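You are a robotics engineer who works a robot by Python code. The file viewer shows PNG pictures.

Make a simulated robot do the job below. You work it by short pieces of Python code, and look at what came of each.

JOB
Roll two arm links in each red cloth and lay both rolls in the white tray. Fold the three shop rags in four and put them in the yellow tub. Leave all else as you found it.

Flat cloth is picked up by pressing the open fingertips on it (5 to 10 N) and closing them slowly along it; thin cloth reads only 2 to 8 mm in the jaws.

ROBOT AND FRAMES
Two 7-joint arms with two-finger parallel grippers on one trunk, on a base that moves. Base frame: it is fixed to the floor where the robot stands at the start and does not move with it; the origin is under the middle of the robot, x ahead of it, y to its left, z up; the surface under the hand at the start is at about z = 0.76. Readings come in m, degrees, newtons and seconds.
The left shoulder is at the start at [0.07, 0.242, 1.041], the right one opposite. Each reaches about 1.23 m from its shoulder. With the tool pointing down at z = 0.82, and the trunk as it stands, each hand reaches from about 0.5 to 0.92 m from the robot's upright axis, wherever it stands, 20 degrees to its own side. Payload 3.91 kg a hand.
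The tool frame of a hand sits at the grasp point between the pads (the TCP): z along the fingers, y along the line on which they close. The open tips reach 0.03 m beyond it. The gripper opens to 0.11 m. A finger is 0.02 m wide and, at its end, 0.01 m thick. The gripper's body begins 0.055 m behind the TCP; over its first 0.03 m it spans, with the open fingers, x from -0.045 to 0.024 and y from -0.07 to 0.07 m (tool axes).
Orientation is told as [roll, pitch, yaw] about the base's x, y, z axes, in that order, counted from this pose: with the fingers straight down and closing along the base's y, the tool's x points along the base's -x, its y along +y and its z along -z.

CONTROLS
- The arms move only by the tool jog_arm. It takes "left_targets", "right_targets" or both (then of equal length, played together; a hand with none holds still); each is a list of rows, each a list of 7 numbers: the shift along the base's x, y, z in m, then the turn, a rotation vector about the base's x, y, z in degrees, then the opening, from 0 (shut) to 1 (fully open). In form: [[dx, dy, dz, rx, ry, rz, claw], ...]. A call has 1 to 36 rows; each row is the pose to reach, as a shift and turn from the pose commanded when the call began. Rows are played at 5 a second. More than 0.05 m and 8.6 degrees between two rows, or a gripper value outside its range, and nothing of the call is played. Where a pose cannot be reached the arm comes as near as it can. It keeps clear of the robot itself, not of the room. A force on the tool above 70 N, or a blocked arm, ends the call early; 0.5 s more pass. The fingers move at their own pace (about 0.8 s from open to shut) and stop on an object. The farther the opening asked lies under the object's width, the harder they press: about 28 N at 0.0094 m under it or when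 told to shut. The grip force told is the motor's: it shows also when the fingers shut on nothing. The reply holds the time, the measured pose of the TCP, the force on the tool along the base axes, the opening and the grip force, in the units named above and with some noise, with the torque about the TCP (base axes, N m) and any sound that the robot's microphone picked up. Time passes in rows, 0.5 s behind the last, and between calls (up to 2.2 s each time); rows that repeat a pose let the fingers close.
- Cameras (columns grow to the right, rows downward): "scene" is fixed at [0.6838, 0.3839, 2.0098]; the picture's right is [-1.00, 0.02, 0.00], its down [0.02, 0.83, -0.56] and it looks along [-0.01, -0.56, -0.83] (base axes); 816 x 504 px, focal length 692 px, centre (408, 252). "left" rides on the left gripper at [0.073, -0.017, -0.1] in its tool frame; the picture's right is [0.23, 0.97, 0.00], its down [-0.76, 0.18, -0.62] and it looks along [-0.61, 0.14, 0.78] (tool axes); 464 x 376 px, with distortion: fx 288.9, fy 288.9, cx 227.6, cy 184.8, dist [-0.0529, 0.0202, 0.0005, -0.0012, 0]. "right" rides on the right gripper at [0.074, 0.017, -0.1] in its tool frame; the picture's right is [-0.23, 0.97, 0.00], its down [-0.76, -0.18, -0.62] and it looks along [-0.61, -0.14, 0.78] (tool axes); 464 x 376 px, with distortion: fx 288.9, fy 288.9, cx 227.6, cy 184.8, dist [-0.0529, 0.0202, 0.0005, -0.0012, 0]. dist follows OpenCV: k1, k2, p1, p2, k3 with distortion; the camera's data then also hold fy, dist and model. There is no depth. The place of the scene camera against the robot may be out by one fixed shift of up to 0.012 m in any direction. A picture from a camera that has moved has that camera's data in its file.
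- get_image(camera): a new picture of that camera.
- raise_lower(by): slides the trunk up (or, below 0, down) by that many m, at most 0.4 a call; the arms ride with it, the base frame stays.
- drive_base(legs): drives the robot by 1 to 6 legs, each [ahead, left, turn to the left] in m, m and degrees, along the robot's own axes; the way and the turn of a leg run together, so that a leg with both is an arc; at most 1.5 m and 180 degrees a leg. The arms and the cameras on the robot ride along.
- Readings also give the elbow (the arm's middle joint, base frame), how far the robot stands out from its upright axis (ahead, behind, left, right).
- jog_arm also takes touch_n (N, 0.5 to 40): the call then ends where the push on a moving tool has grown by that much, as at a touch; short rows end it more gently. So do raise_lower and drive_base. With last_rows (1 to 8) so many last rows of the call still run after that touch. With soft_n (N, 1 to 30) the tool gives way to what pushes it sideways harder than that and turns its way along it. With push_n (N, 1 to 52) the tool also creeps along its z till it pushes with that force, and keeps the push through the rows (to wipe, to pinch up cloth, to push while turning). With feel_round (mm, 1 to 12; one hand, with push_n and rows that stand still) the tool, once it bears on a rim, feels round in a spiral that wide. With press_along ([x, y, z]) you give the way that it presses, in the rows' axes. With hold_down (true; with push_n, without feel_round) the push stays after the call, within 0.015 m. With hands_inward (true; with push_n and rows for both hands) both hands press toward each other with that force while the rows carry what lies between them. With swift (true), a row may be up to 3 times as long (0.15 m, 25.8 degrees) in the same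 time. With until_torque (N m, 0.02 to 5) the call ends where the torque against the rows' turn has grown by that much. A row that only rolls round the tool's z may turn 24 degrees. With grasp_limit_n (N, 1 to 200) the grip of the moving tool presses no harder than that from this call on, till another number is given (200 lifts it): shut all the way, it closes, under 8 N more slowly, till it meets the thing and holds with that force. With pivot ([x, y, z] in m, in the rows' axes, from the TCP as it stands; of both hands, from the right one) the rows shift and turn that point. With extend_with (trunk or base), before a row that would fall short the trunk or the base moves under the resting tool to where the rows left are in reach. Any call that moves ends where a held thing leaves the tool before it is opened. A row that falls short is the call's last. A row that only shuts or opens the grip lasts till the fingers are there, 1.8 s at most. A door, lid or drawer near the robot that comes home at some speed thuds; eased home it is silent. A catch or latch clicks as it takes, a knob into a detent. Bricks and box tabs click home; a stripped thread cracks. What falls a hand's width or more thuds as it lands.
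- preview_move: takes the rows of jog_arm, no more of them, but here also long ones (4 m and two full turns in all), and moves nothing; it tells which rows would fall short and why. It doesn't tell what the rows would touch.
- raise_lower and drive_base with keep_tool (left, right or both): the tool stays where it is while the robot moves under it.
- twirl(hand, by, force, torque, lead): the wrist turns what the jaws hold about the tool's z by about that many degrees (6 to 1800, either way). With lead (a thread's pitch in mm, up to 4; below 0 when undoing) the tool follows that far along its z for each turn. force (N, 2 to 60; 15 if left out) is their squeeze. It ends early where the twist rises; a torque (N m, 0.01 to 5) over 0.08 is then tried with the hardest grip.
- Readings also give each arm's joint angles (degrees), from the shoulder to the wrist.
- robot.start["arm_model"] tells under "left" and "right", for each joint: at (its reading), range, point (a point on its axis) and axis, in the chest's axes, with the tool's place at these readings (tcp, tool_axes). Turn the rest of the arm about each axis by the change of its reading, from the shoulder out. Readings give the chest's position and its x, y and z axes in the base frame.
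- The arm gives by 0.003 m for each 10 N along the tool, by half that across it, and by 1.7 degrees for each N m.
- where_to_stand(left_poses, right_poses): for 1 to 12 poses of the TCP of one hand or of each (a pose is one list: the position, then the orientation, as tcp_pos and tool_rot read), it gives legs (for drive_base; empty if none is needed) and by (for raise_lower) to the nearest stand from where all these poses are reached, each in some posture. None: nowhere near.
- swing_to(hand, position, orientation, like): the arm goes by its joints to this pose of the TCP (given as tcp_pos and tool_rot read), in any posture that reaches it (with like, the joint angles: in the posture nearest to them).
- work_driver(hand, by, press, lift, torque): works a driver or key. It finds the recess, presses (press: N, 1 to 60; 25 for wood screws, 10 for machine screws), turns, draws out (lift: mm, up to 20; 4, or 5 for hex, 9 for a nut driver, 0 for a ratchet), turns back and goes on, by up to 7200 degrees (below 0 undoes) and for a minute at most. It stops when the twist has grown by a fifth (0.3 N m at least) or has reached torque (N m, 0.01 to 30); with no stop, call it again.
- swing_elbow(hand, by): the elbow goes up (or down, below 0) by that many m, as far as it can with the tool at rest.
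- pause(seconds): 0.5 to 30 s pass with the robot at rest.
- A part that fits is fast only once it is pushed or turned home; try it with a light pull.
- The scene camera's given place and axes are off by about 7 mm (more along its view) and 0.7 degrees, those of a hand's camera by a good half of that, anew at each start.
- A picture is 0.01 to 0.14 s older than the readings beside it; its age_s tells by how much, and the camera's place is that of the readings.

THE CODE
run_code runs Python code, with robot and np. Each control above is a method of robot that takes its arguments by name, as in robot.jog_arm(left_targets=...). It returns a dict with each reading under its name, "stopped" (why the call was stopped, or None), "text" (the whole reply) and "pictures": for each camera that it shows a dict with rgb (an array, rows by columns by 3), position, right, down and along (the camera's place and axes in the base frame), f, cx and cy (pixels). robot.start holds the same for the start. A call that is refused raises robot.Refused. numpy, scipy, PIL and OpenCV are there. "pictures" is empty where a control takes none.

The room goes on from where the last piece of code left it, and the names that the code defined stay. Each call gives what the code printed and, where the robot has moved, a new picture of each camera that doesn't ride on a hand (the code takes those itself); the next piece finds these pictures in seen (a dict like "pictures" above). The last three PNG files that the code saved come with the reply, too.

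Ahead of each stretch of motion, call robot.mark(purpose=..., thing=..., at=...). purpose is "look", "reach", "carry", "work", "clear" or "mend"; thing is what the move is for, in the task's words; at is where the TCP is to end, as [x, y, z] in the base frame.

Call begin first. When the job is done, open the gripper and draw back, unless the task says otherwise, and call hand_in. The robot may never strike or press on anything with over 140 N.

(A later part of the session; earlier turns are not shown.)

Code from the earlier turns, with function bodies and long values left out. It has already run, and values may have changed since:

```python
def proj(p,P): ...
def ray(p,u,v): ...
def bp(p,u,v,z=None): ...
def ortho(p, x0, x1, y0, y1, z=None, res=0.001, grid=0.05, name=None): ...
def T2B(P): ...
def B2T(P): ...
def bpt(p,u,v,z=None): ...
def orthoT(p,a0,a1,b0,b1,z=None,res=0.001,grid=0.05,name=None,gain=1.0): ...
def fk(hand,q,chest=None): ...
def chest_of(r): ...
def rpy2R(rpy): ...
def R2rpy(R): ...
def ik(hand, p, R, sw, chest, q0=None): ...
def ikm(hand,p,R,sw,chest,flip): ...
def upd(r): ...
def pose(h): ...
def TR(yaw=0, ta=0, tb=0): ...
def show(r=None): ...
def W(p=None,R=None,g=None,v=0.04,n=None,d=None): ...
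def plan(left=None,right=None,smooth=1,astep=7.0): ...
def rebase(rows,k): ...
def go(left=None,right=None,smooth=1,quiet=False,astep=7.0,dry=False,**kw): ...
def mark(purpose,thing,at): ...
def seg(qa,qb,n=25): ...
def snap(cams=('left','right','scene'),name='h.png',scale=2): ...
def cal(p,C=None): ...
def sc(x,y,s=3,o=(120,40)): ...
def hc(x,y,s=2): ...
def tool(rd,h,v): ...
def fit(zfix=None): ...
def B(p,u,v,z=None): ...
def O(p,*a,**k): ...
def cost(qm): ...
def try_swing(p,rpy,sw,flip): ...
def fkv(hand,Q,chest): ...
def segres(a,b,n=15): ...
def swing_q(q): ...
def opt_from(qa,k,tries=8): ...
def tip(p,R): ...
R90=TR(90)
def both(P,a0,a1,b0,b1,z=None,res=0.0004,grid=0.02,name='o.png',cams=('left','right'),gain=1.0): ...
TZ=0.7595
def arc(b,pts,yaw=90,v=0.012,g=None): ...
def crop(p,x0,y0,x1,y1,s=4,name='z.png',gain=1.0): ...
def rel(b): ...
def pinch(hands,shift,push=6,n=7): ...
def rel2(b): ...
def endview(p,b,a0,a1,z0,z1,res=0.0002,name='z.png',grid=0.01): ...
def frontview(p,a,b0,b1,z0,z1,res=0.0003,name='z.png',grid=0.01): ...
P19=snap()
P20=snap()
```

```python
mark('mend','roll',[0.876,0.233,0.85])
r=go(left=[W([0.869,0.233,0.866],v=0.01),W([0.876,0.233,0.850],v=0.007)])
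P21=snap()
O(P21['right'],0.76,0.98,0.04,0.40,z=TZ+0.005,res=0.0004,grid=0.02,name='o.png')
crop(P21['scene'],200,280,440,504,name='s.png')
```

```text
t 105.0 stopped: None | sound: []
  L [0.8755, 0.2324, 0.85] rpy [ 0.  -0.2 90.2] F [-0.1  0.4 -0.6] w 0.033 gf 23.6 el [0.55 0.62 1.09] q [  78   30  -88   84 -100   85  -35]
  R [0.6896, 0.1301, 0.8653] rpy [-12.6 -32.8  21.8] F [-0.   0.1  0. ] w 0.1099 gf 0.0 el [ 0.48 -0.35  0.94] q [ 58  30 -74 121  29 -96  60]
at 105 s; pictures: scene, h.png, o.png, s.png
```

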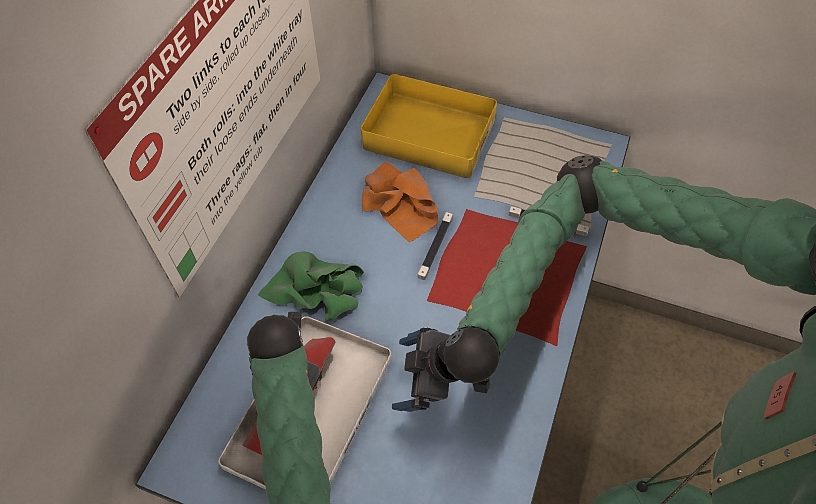

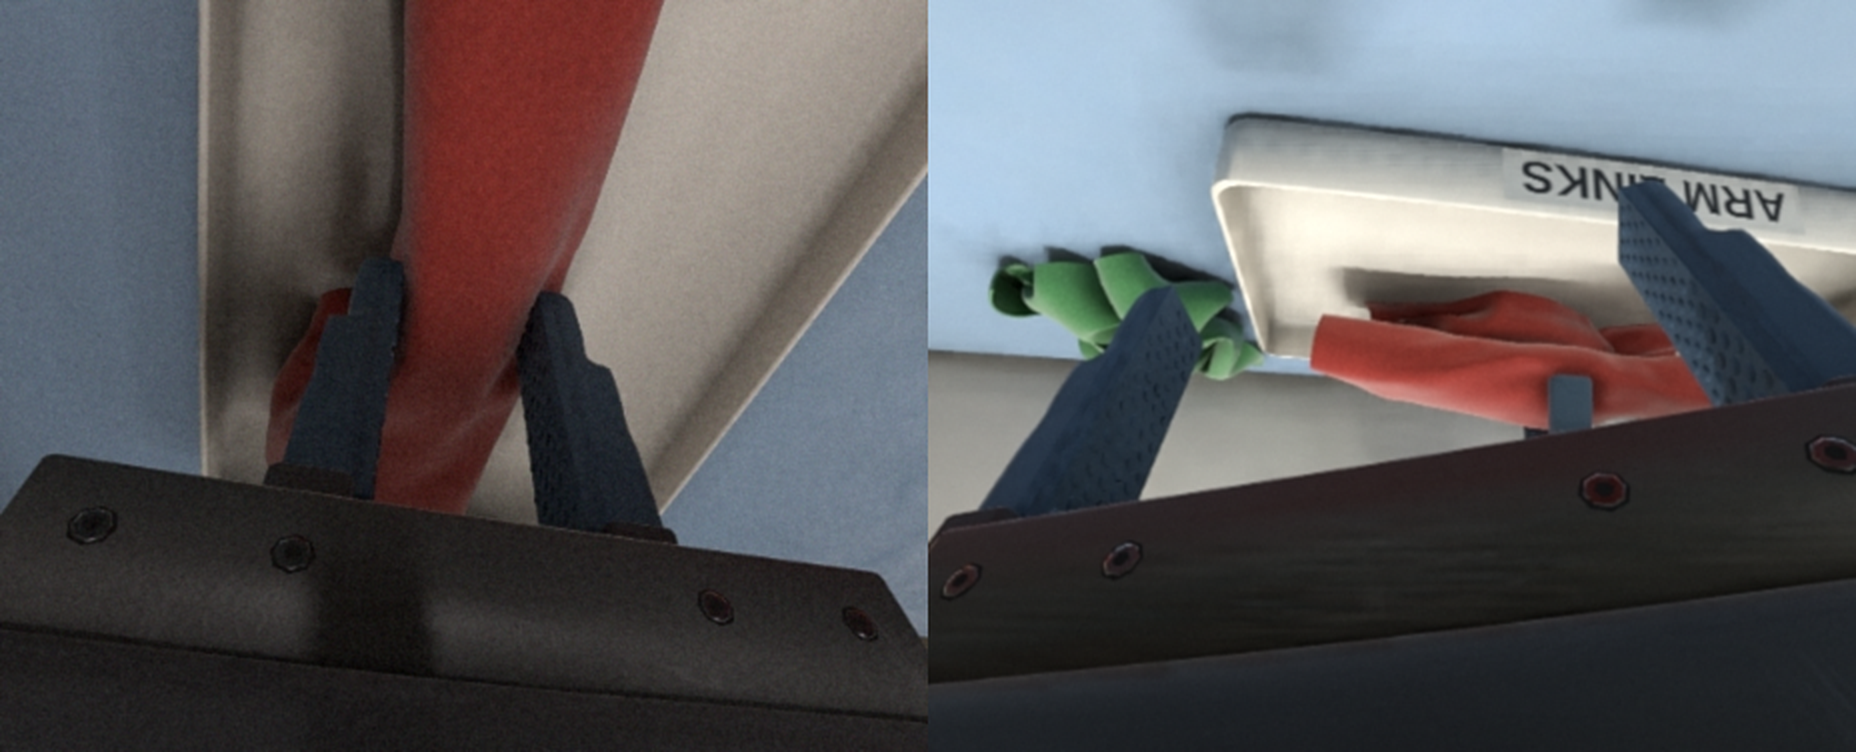

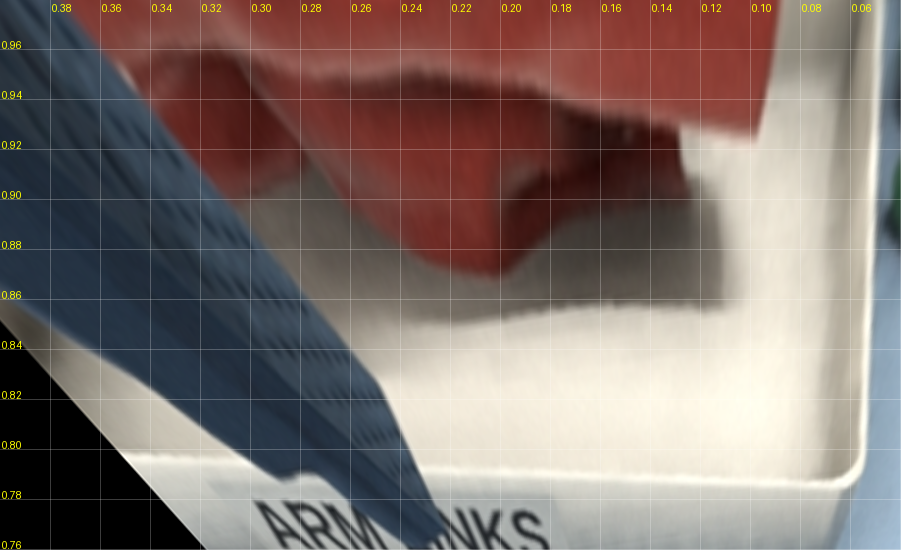

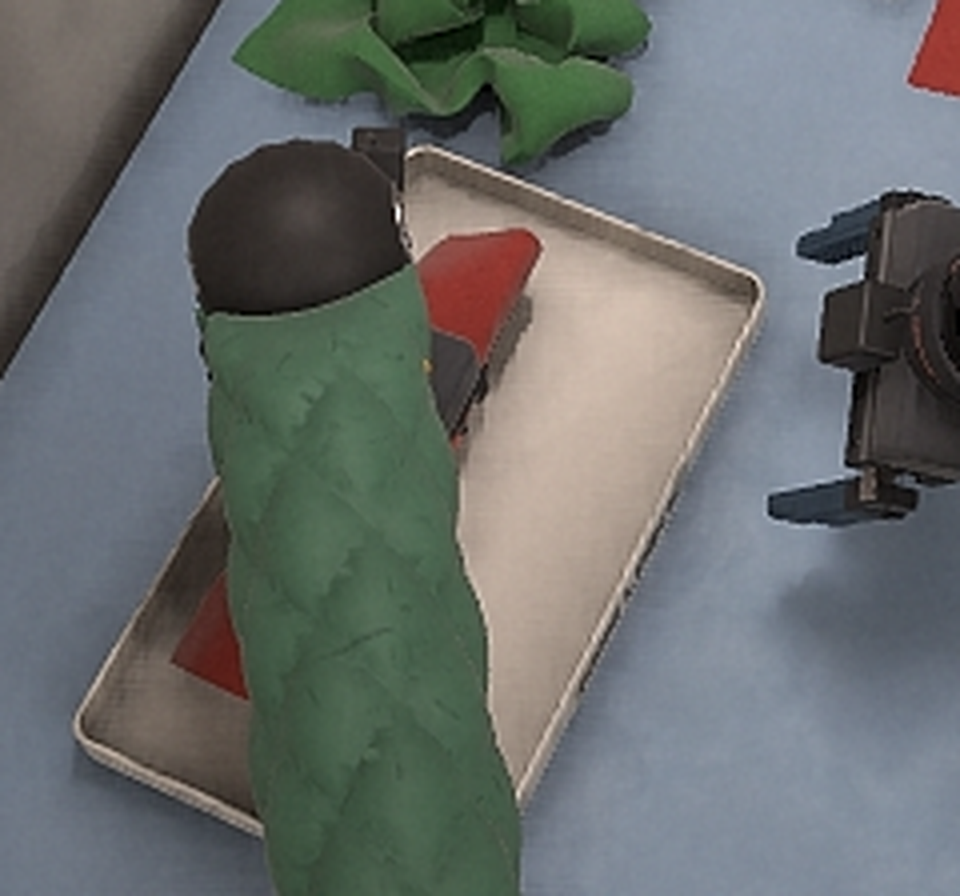

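```python
mark('carry','roll',[0.888,0.233,0.806])
r=go(left=[W([0.886,0.233,0.826],v=0.008),W([0.888,0.233,0.816],v=0.005)],quiet=True)
r=go(left=[W(d=[0,0,-0.016],v=0.002)],smooth=0,touch_n=2.5)
P22=snap()
O(P22['right'],0.76,0.98,0.04,0.40,z=TZ+0.005,res=0.0004,grid=0.02,name='o.png')
crop(P22['scene'],200,280,440,504,name='s.png')
```

```text
t 108.8 stopped: stopped in row 5 (left hand): the force on the tool changed by as much as was asked; the commanded pose now lies on the row's line, as far along as the tool got | sound: []
  L [0.8884, 0.2335, 0.8104] rpy [ 0.  -0.1 90.1] F [-0.5 -0.   0.6] w 0.033 gf 23.2 el [0.55 0.6  1.08] q [  76   29  -88   81 -102   83  -37]
  R [0.6897, 0.1301, 0.8652] rpy [-12.6 -32.8  21.8] F [0.  0.2 0. ] w 0.1099 gf 0.1 el [ 0.48 -0.35  0.94] q [ 58  30 -74 121  29 -96  60]
at 109 s; pictures: scene, h.png, o.png, s.png
```

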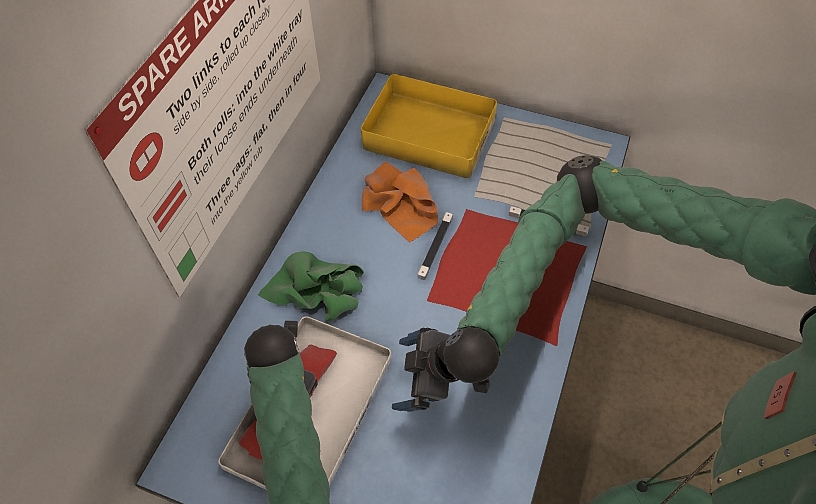

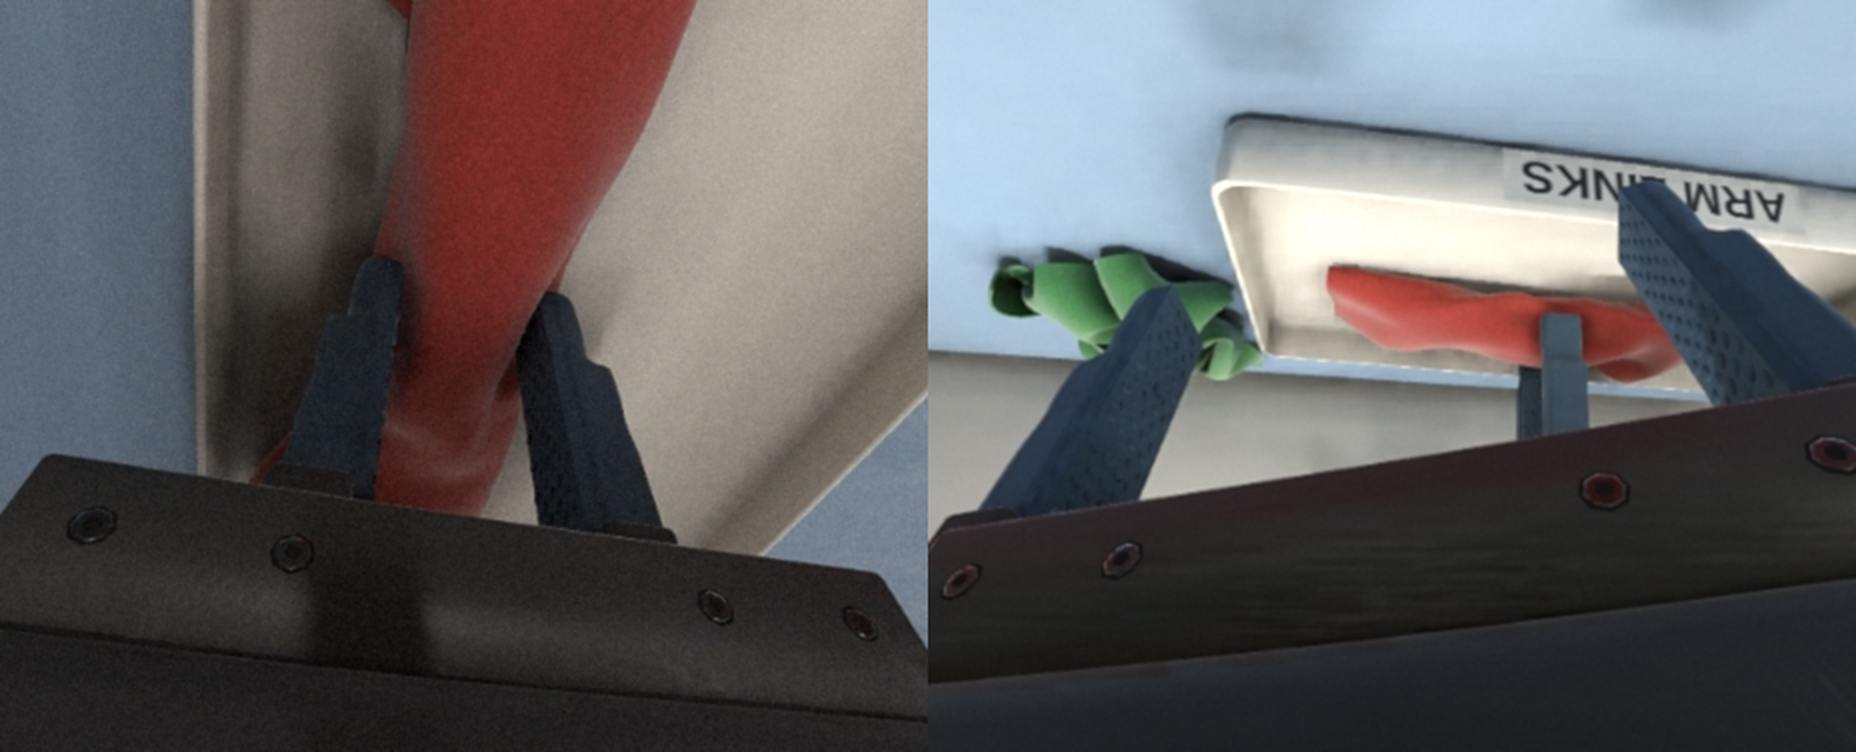

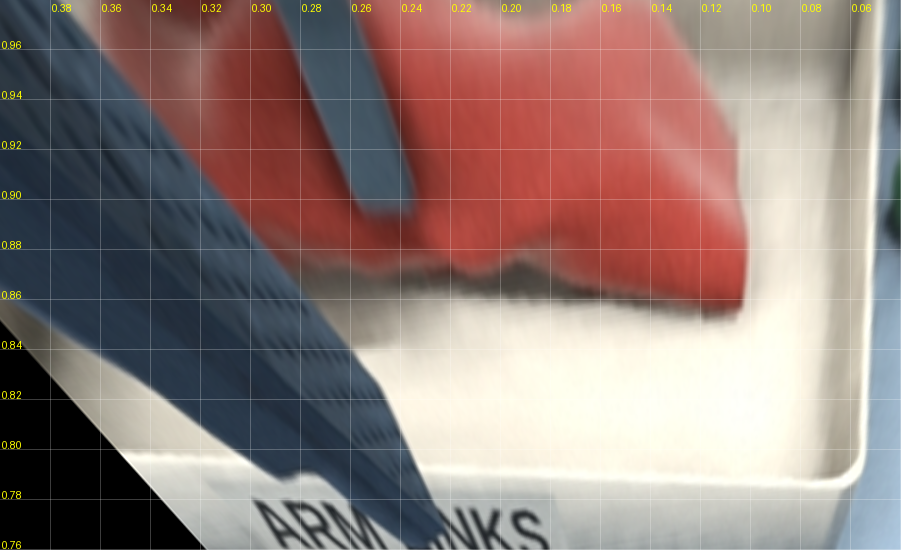

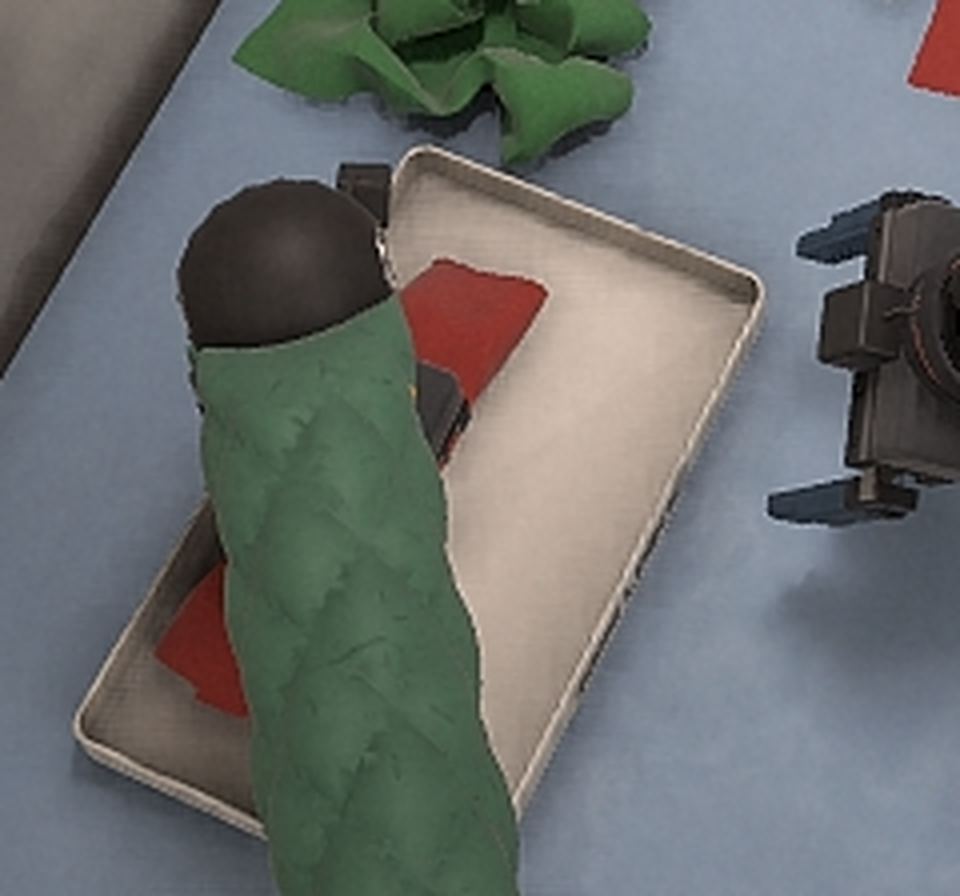

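```python
mark('clear','roll',[0.87,0.17,0.95])
r=go(left=[W(g=0.058,n=4),W(d=[0,0,0.05],v=0.018),W([0.875,0.15,0.96],v=0.03)],
     right=[W([0.69,0.04,0.88],TR(38,24),0.08),W([0.72,-0.09,0.89],TR(64,12),0.05),W([0.7606,-0.2127,0.87],TR(90),0.036)])
P23=snap()
both(P23,0.74,0.98,0.04,0.42,z=TZ+0.02,cams=('left','scene'),res=0.0005,gain=1.3)
O(P23['right'],0.70,0.82,-0.32,-0.10,z=TZ+0.0165,res=0.0003,grid=0.02,name='r.png')
```

```text
t 112.9 stopped: None | sound: []
  L [0.8754, 0.1497, 0.9594] rpy [ 0.2  0.  90. ] F [-0.   0.1 -0.2] w 0.0584 gf 0.1 el [0.58 0.56 1.14] q [ 84  24 -84  84 -96  92 -31]
  R [0.7606, -0.2124, 0.87] rpy [-0.  -0.2 89.9] F [ 0.1  0.3 -0.1] w 0.036 gf 0.1 el [ 0.37 -0.54  1.08] q [ 68  57 -74 104  77 -90 -44]
at 113 s; pictures: scene, h.png, o.png, r.png
```

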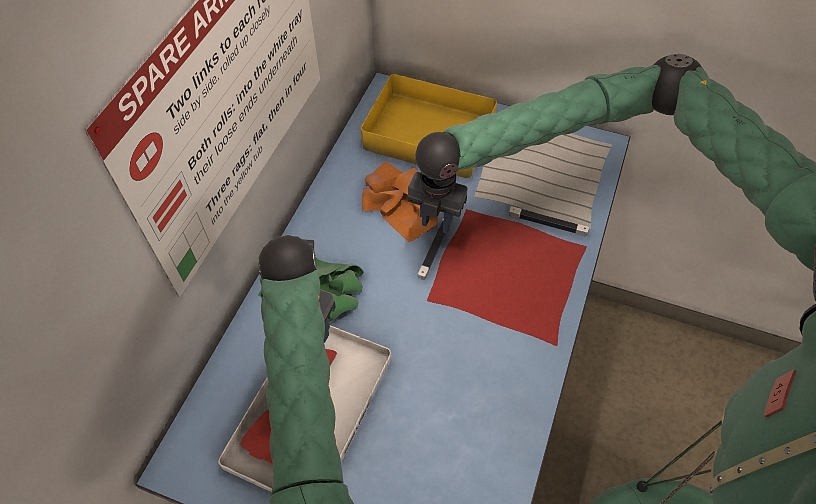

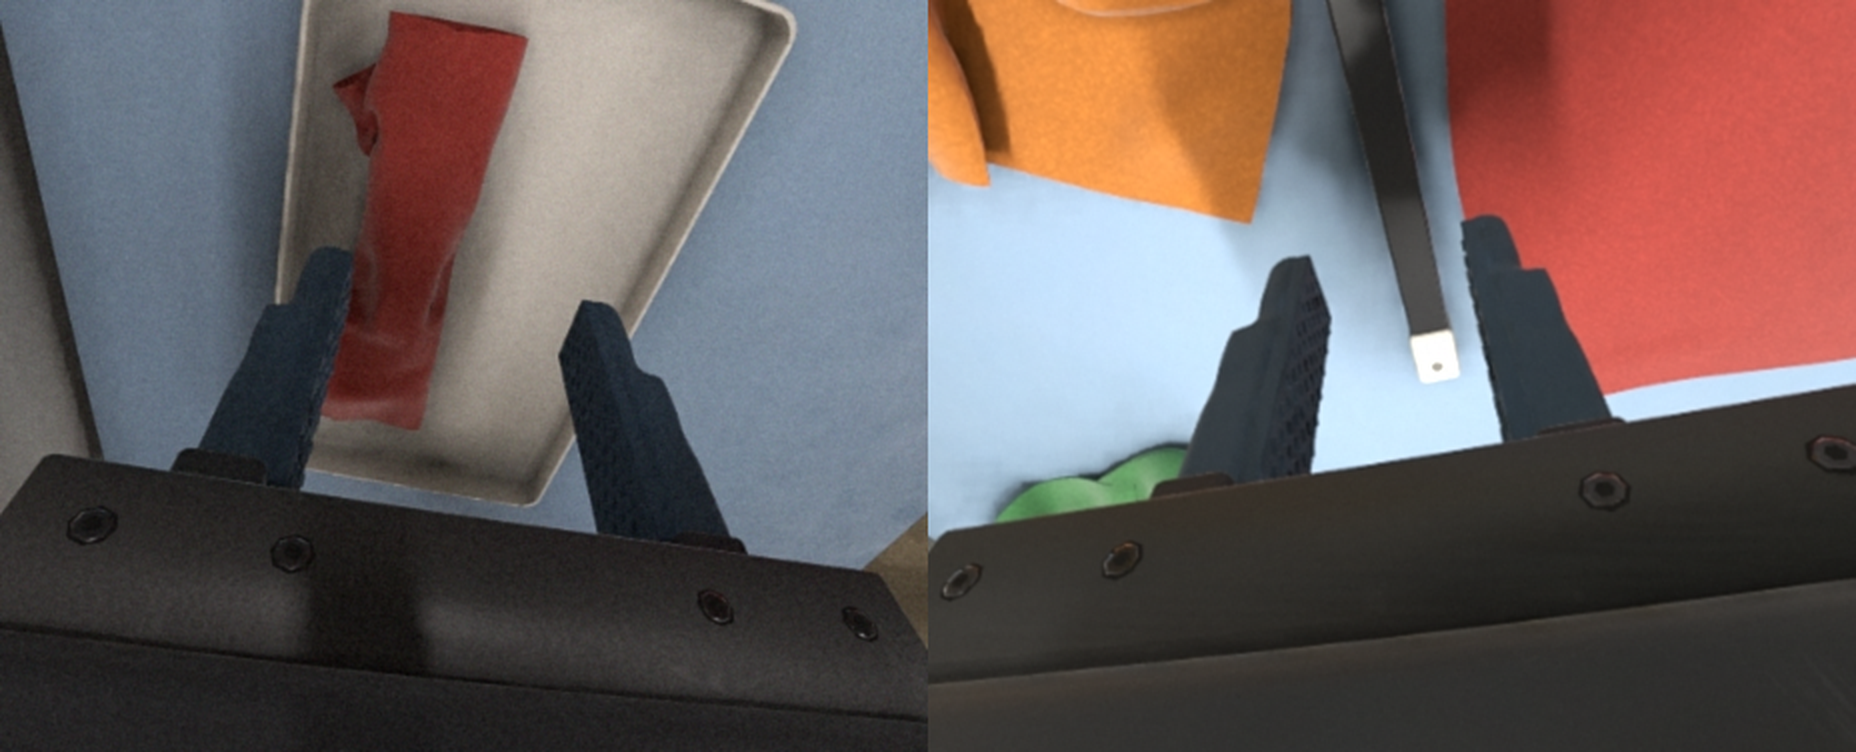

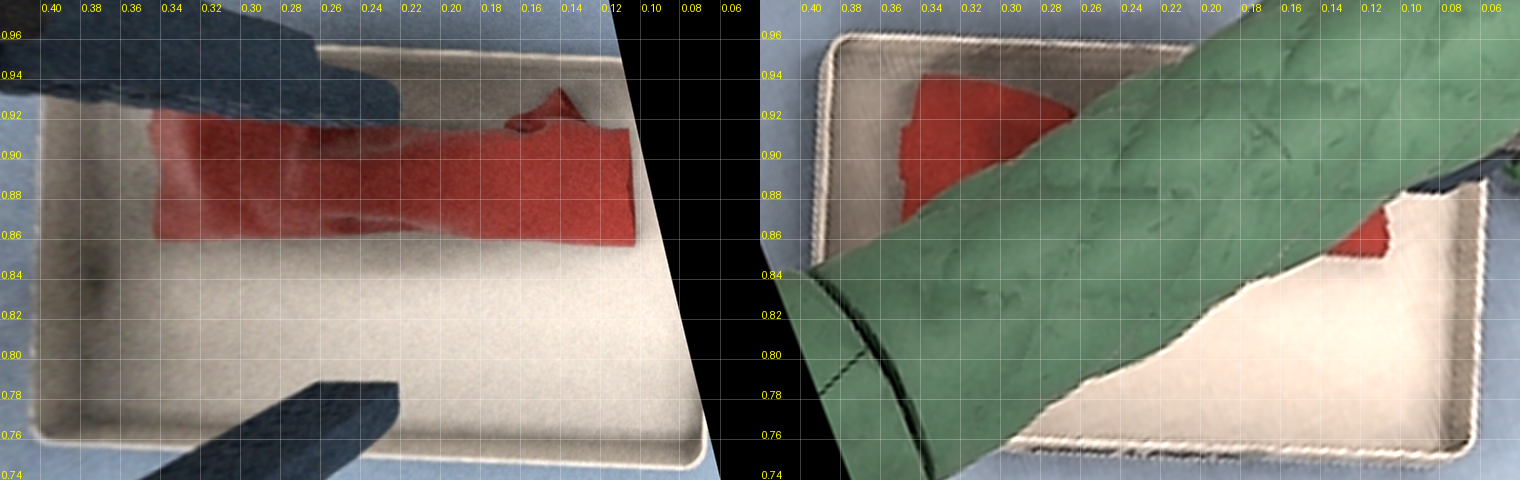

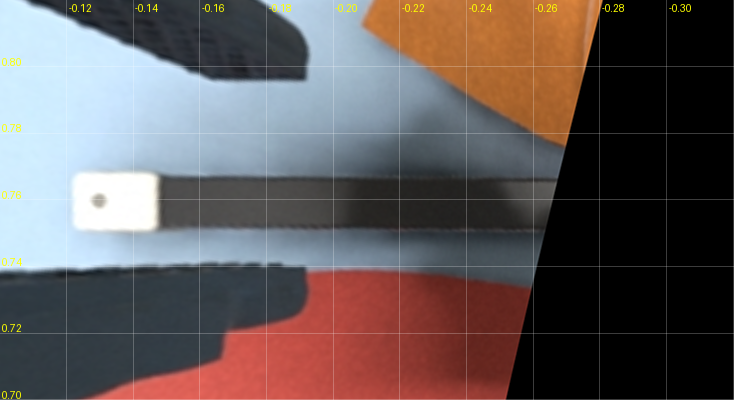

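```python
mark('reach','arm link',[0.759,-0.211,TZ+0.0375])
r=go(right=[W([0.759,-0.211,0.82],R90,0.032,v=0.02),W([0.759,-0.211,TZ+0.0375],v=0.01),W(n=1),W(g=0.0,n=4),W(n=1)])
if 0.013<r['right_grip_width']<0.018:
    mark('carry','arm link',[0.615,-0.204,TZ+0.0395])
    r=go(right=[W(d=[-0.005,0,0.03],v=0.015),W([0.64,-0.205,0.83],v=0.035),W([0.615,-0.204,0.815],v=0.015),W([0.615,-0.204,TZ+0.040],v=0.007),W(n=1),W(g=0.032,n=3)])
    mark('reach','arm link',[0.546,-0.3635,0.85])
    r=go(right=[W(d=[0,0,0.04],v=0.02),W([0.58,-0.29,0.87],TR(45),0.036),W([0.546,-0.3635,0.85],TR(1.4),0.034)])
    P24=snap()
    O(P24['right'],0.44,0.70,-0.44,-0.14,z=TZ+0.0165,res=0.0003,grid=0.02,name='r.png')
```

```text
t 116.2 stopped: None | sound: []
  L [0.8754, 0.1497, 0.9594] rpy [ 0.2  0.  90. ] F [-0.   0.3 -0.1] w 0.0584 gf 0.0 el [0.58 0.56 1.14] q [ 84  24 -84  84 -96  92 -31]
  R [0.759, -0.2115, 0.7967] rpy [ 0.2  0.  89.9] F [ 0.1 -0.1  0.3] w 0.0149 gf 19.8 el [ 0.37 -0.54  1.05] q [ 64  56 -77 102  74 -85 -45]
t 120.1 stopped: None | sound: []
  L [0.8754, 0.1497, 0.9594] rpy [ 0.2  0.  90. ] F [-0.2  0.  -0.2] w 0.0584 gf 0.1 el [0.58 0.56 1.14] q [ 84  24 -84  83 -96  92 -31]
  R [0.6146, -0.2037, 0.8] rpy [-0.2  0.2 90.4] F [ 0.2 -0.1  0.1] w 0.032 gf 0.1 el [ 0.29 -0.59  1.07] q [ 59  66 -77 121  70 -83 -35]
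t 123.8 stopped: None | sound: []
  L [0.875, 0.1497, 0.9598] rpy [ 0.2  0.  90. ] F [-0.2  0.1  0.1] w 0.0584 gf 0.1 el [0.58 0.56 1.14] q [ 84  24 -84  83 -96  92 -31]
  R [0.5464, -0.363, 0.8501] rpy [0.3 0.3 1.1] F [ 0.1  0.2 -0.1] w 0.035 gf 0.2 el [ 0.14 -0.65  1.16] q [ 55  85 -71 124  78 -78  39]
at 124 s; pictures: scene, h.png, r.png
```

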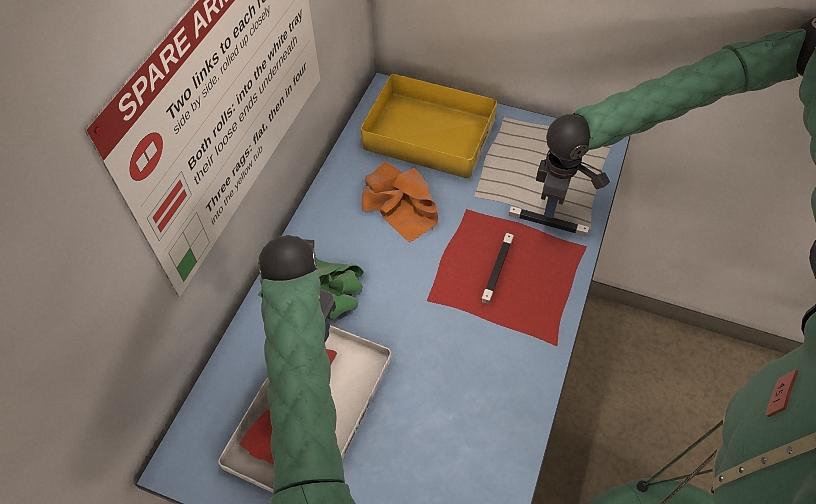

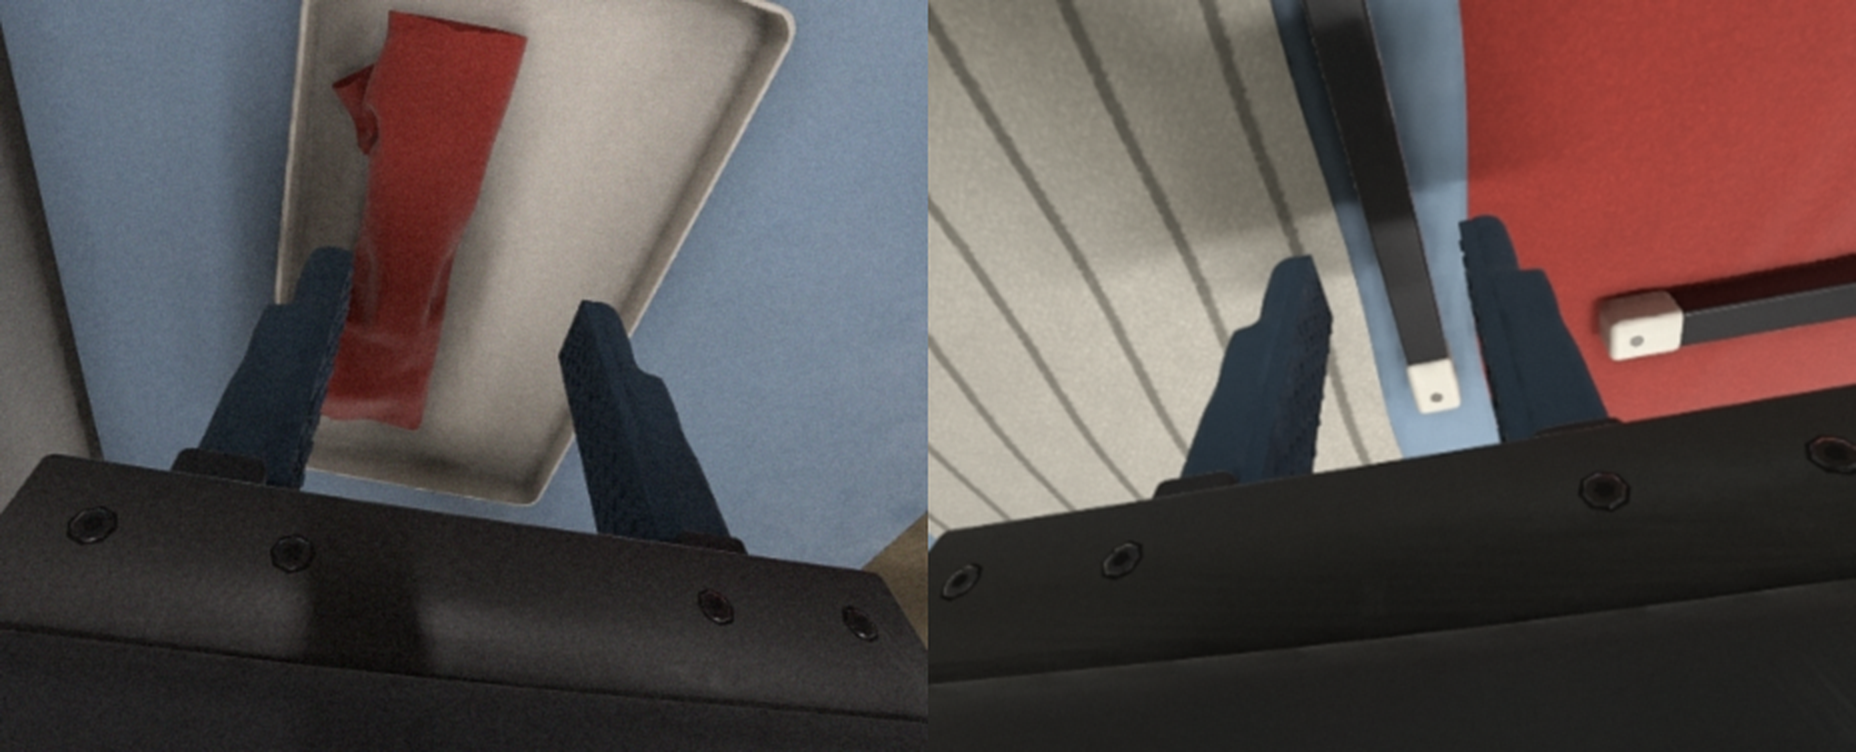

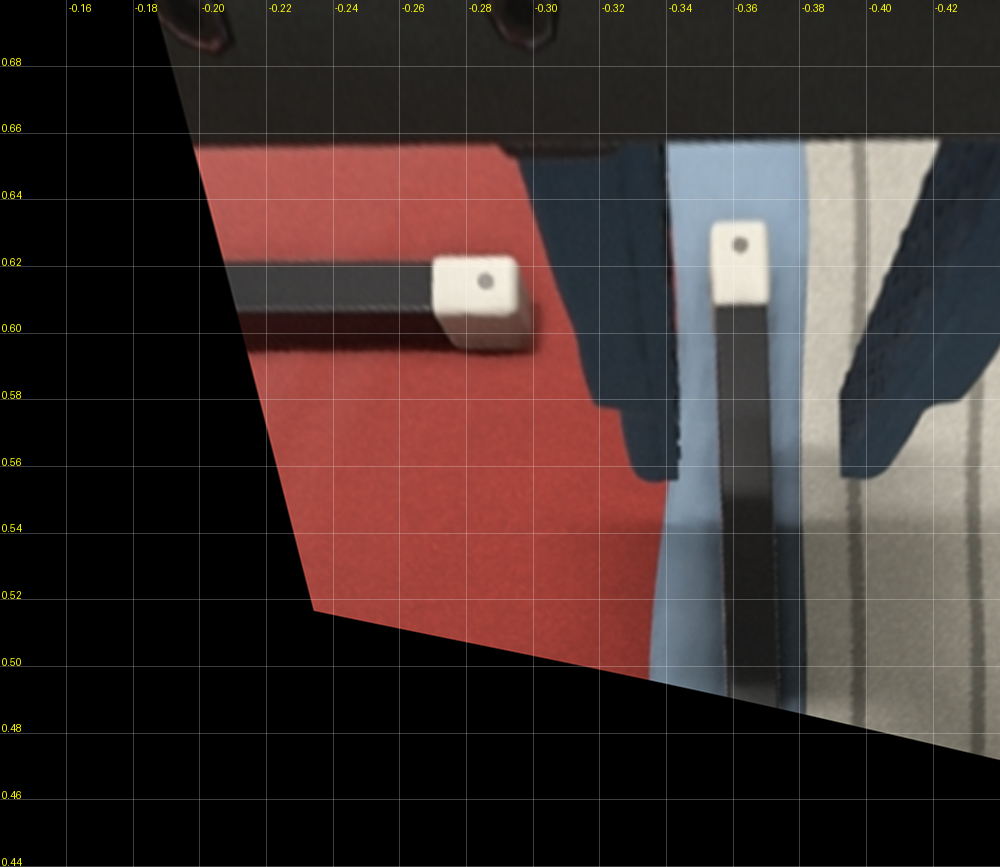

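```python
mark('reach','arm link',[0.546,-0.3642,TZ+0.0378])
r=go(right=[W([0.546,-0.3642,0.815],TR(1.5),0.03,v=0.02),W([0.546,-0.3642,TZ+0.0378],v=0.009),W(n=1),W(g=0.0,n=4),W(n=1)])
if 0.013<r['right_grip_width']<0.018:
    mark('carry','arm link',[0.5962,-0.204,0.8085])
    r=go(right=[W(d=[0,0.003,0.045],v=0.018),W([0.57,-0.28,0.855],TR(48)),W([0.595,-0.206,0.835],R90),W([0.5962,-0.204,0.8085],v=0.008),W(n=1),W(g=0.026,n=3),W(n=1)])
    mark('reach','red cloth',[0.709,-0.289,0.84])
    r=go(right=[W(d=[0,0,0.035],v=0.02),W([0.709,-0.289,0.84],R90,0.032,v=0.03)],left=[W([0.83,0.07,0.94],g=0.045),W([0.711,-0.119,0.84],R90,0.032)])
    P25=snap()
    both(P25,0.56,0.78,-0.36,-0.04,z=TZ+0.002)
```

```text
t 127.0 stopped: None | sound: []
  L [0.8751, 0.1496, 0.9598] rpy [ 0.2  0.  90. ] F [-0.3  0.1  0. ] w 0.0584 gf 0.0 el [0.58 0.56 1.14] q [ 84  24 -84  83 -96  92 -31]
  R [0.5464, -0.3642, 0.7975] rpy [-0.1 -0.2  1.6] F [0.  0.2 0. ] w 0.0149 gf 20.4 el [ 0.15 -0.64  1.14] q [ 51  84 -73 123  74 -74  39]
t 133.3 stopped: None | sound: []
  L [0.8751, 0.1496, 0.9598] rpy [ 0.2  0.  90. ] F [-0.4  0.1  0. ] w 0.0584 gf 0.0 el [0.58 0.56 1.14] q [ 84  24 -84  83 -96  92 -31]
  R [0.5954, -0.2047, 0.8084] rpy [ 0.2 -0.3 90.1] F [ 0.1  0.1 -0.3] w 0.0261 gf 0.0 el [ 0.28 -0.59  1.08] q [ 60  67 -78 124  72 -83 -34]
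t 135.9 stopped: None | sound: []
  L [0.7108, -0.1188, 0.8396] rpy [ 0.1 -0.2 90. ] F [0.1 0.3 0.3] w 0.0333 gf 0.1 el [0.6  0.37 1.07] q [  77    4  -90   86 -104   88   -8]
  R [0.7093, -0.2883, 0.8394] rpy [-0.1  0.  90.1] F [-0.2  0.2  0. ] w 0.032 gf 0.1 el [ 0.3  -0.59  1.09] q [ 64  66 -75 108  77 -85 -48]
at 136 s; pictures: scene, h.png, o.png
```

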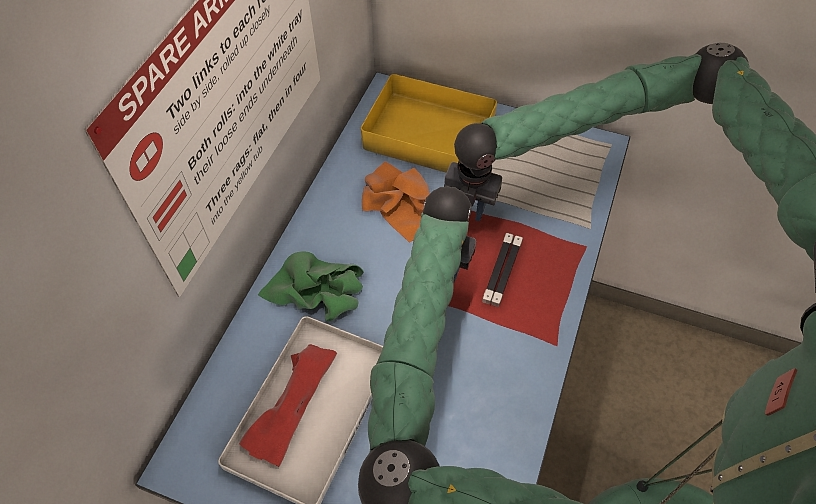

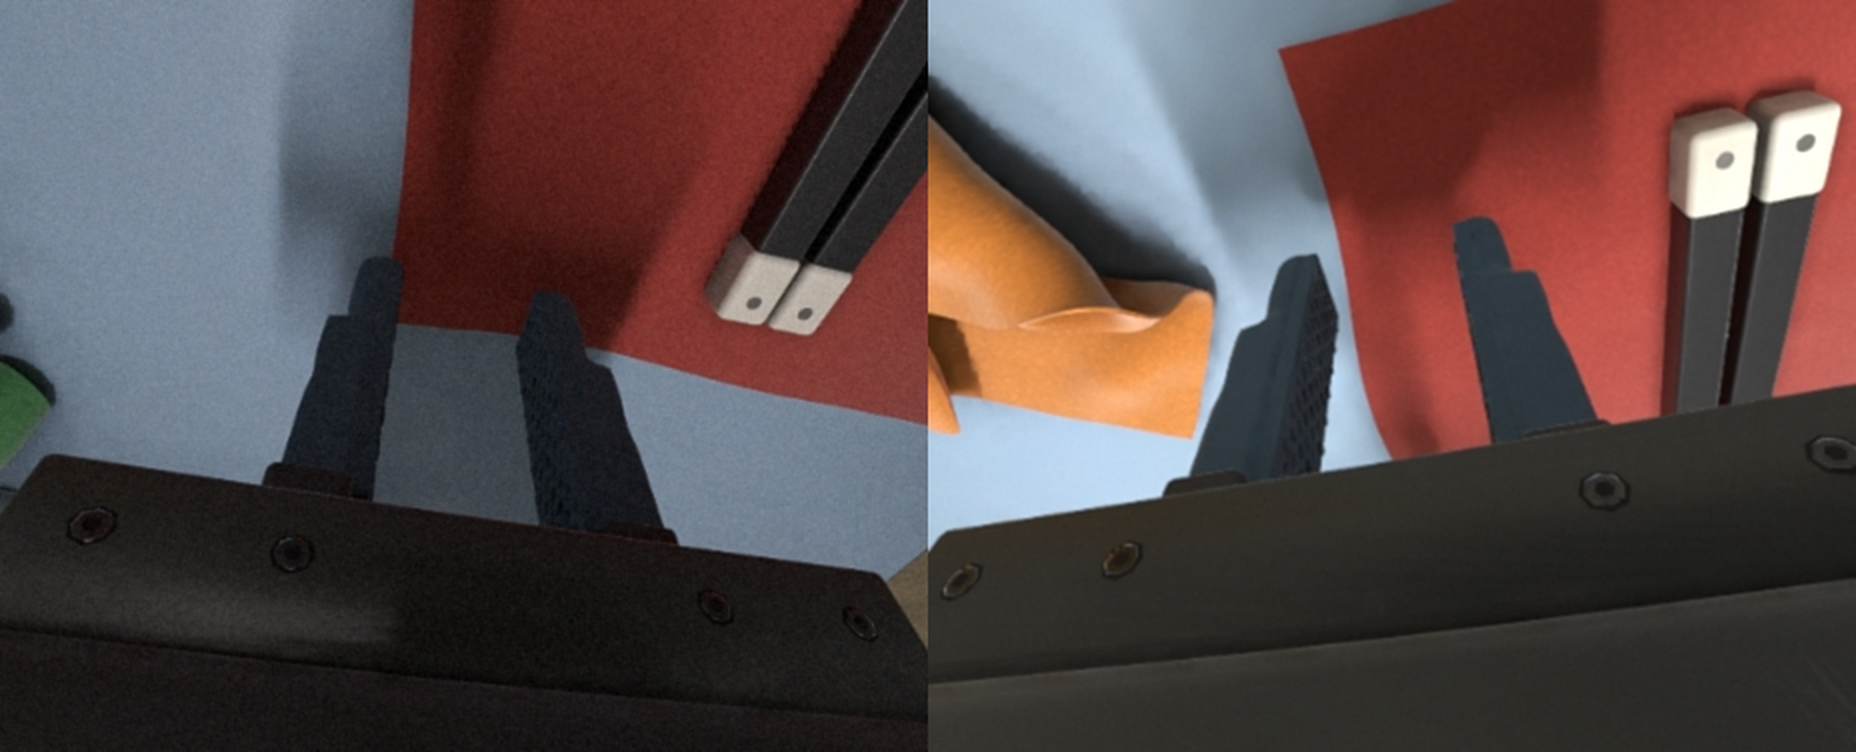

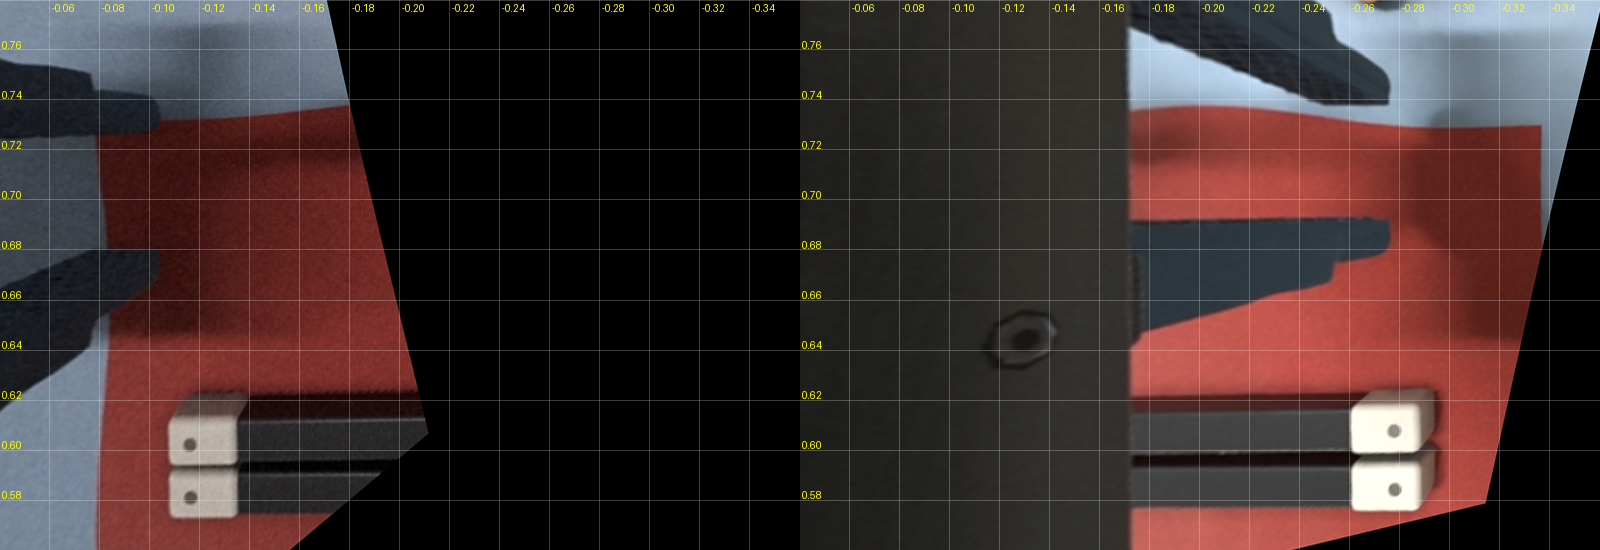

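```python
bL,bR=-0.119,-0.289
mark('reach','red cloth',[0.7075,bR,0.792])
r=go(left=[W([0.7105,bL,0.7932],R90,v=0.012)],right=[W([0.7075,bR,0.7932],R90,v=0.012)],quiet=True)
mark('work','red cloth',[0.693,bR,0.792])
r=pinch(('left','right'),[-0.0145,0,0])
P26=snap(name='h0.png')
if min(r['left_grip_width'],r['right_grip_width'])>0.0008:
    pts=[(0.688,0.024,3),(0.668,0.049,8),(0.638,0.064,14),(0.607,0.062,20),(0.583,0.047,25),(0.571,0.031,28),(0.566,0.020,30)]
    mark('work','red cloth',tip([0.566,bR,TZ+0.02],TR(90,30)))
    go(left=arc(bL,pts,v=0.015),right=arc(bR,pts,v=0.015),dry=True)
    r=go(left=arc(bL,pts,v=0.015),right=arc(bR,pts,v=0.015))
    P27=snap()
    crop(P27['scene'],400,170,640,390)
```

```text
t 140.2 stopped: None | sound: []
  L [0.6967, -0.1187, 0.7917] rpy [-0.3  0.  90. ] F [ 0.8 -0.2  6.1] w 0.0059 gf 22.5 el [0.59 0.37 1.04] q [  74    4  -93   86 -106   85   -7]
  R [0.693, -0.2884, 0.7917] rpy [-0.3  0.  90.2] F [1.7 0.4 6.8] w 0.0059 gf 25.4 el [ 0.3  -0.59  1.07] q [ 61  66 -76 108  74 -81 -48]
18 rows; every row is in reach
t 144.2 stopped: None | sound: []
  L [0.5505, -0.1192, 0.8035] rpy [-29.7   0.3  89.9] F [-0.4  0.1  0.3] w 0.0059 gf 22.7 el [0.6  0.36 1.06] q [  78    2 -104  110 -135   92   23]
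  R [0.5507, -0.2895, 0.8031] rpy [-29.7  -0.2  89.9] F [ 0.3  1.  -0.1] w 0.0056 gf 23.9 el [ 0.14 -0.64  1.14] q [ 48  84 -77 135  38 -57 -24]
at 144 s; pictures: scene, h0.png, h.png, z.png
```

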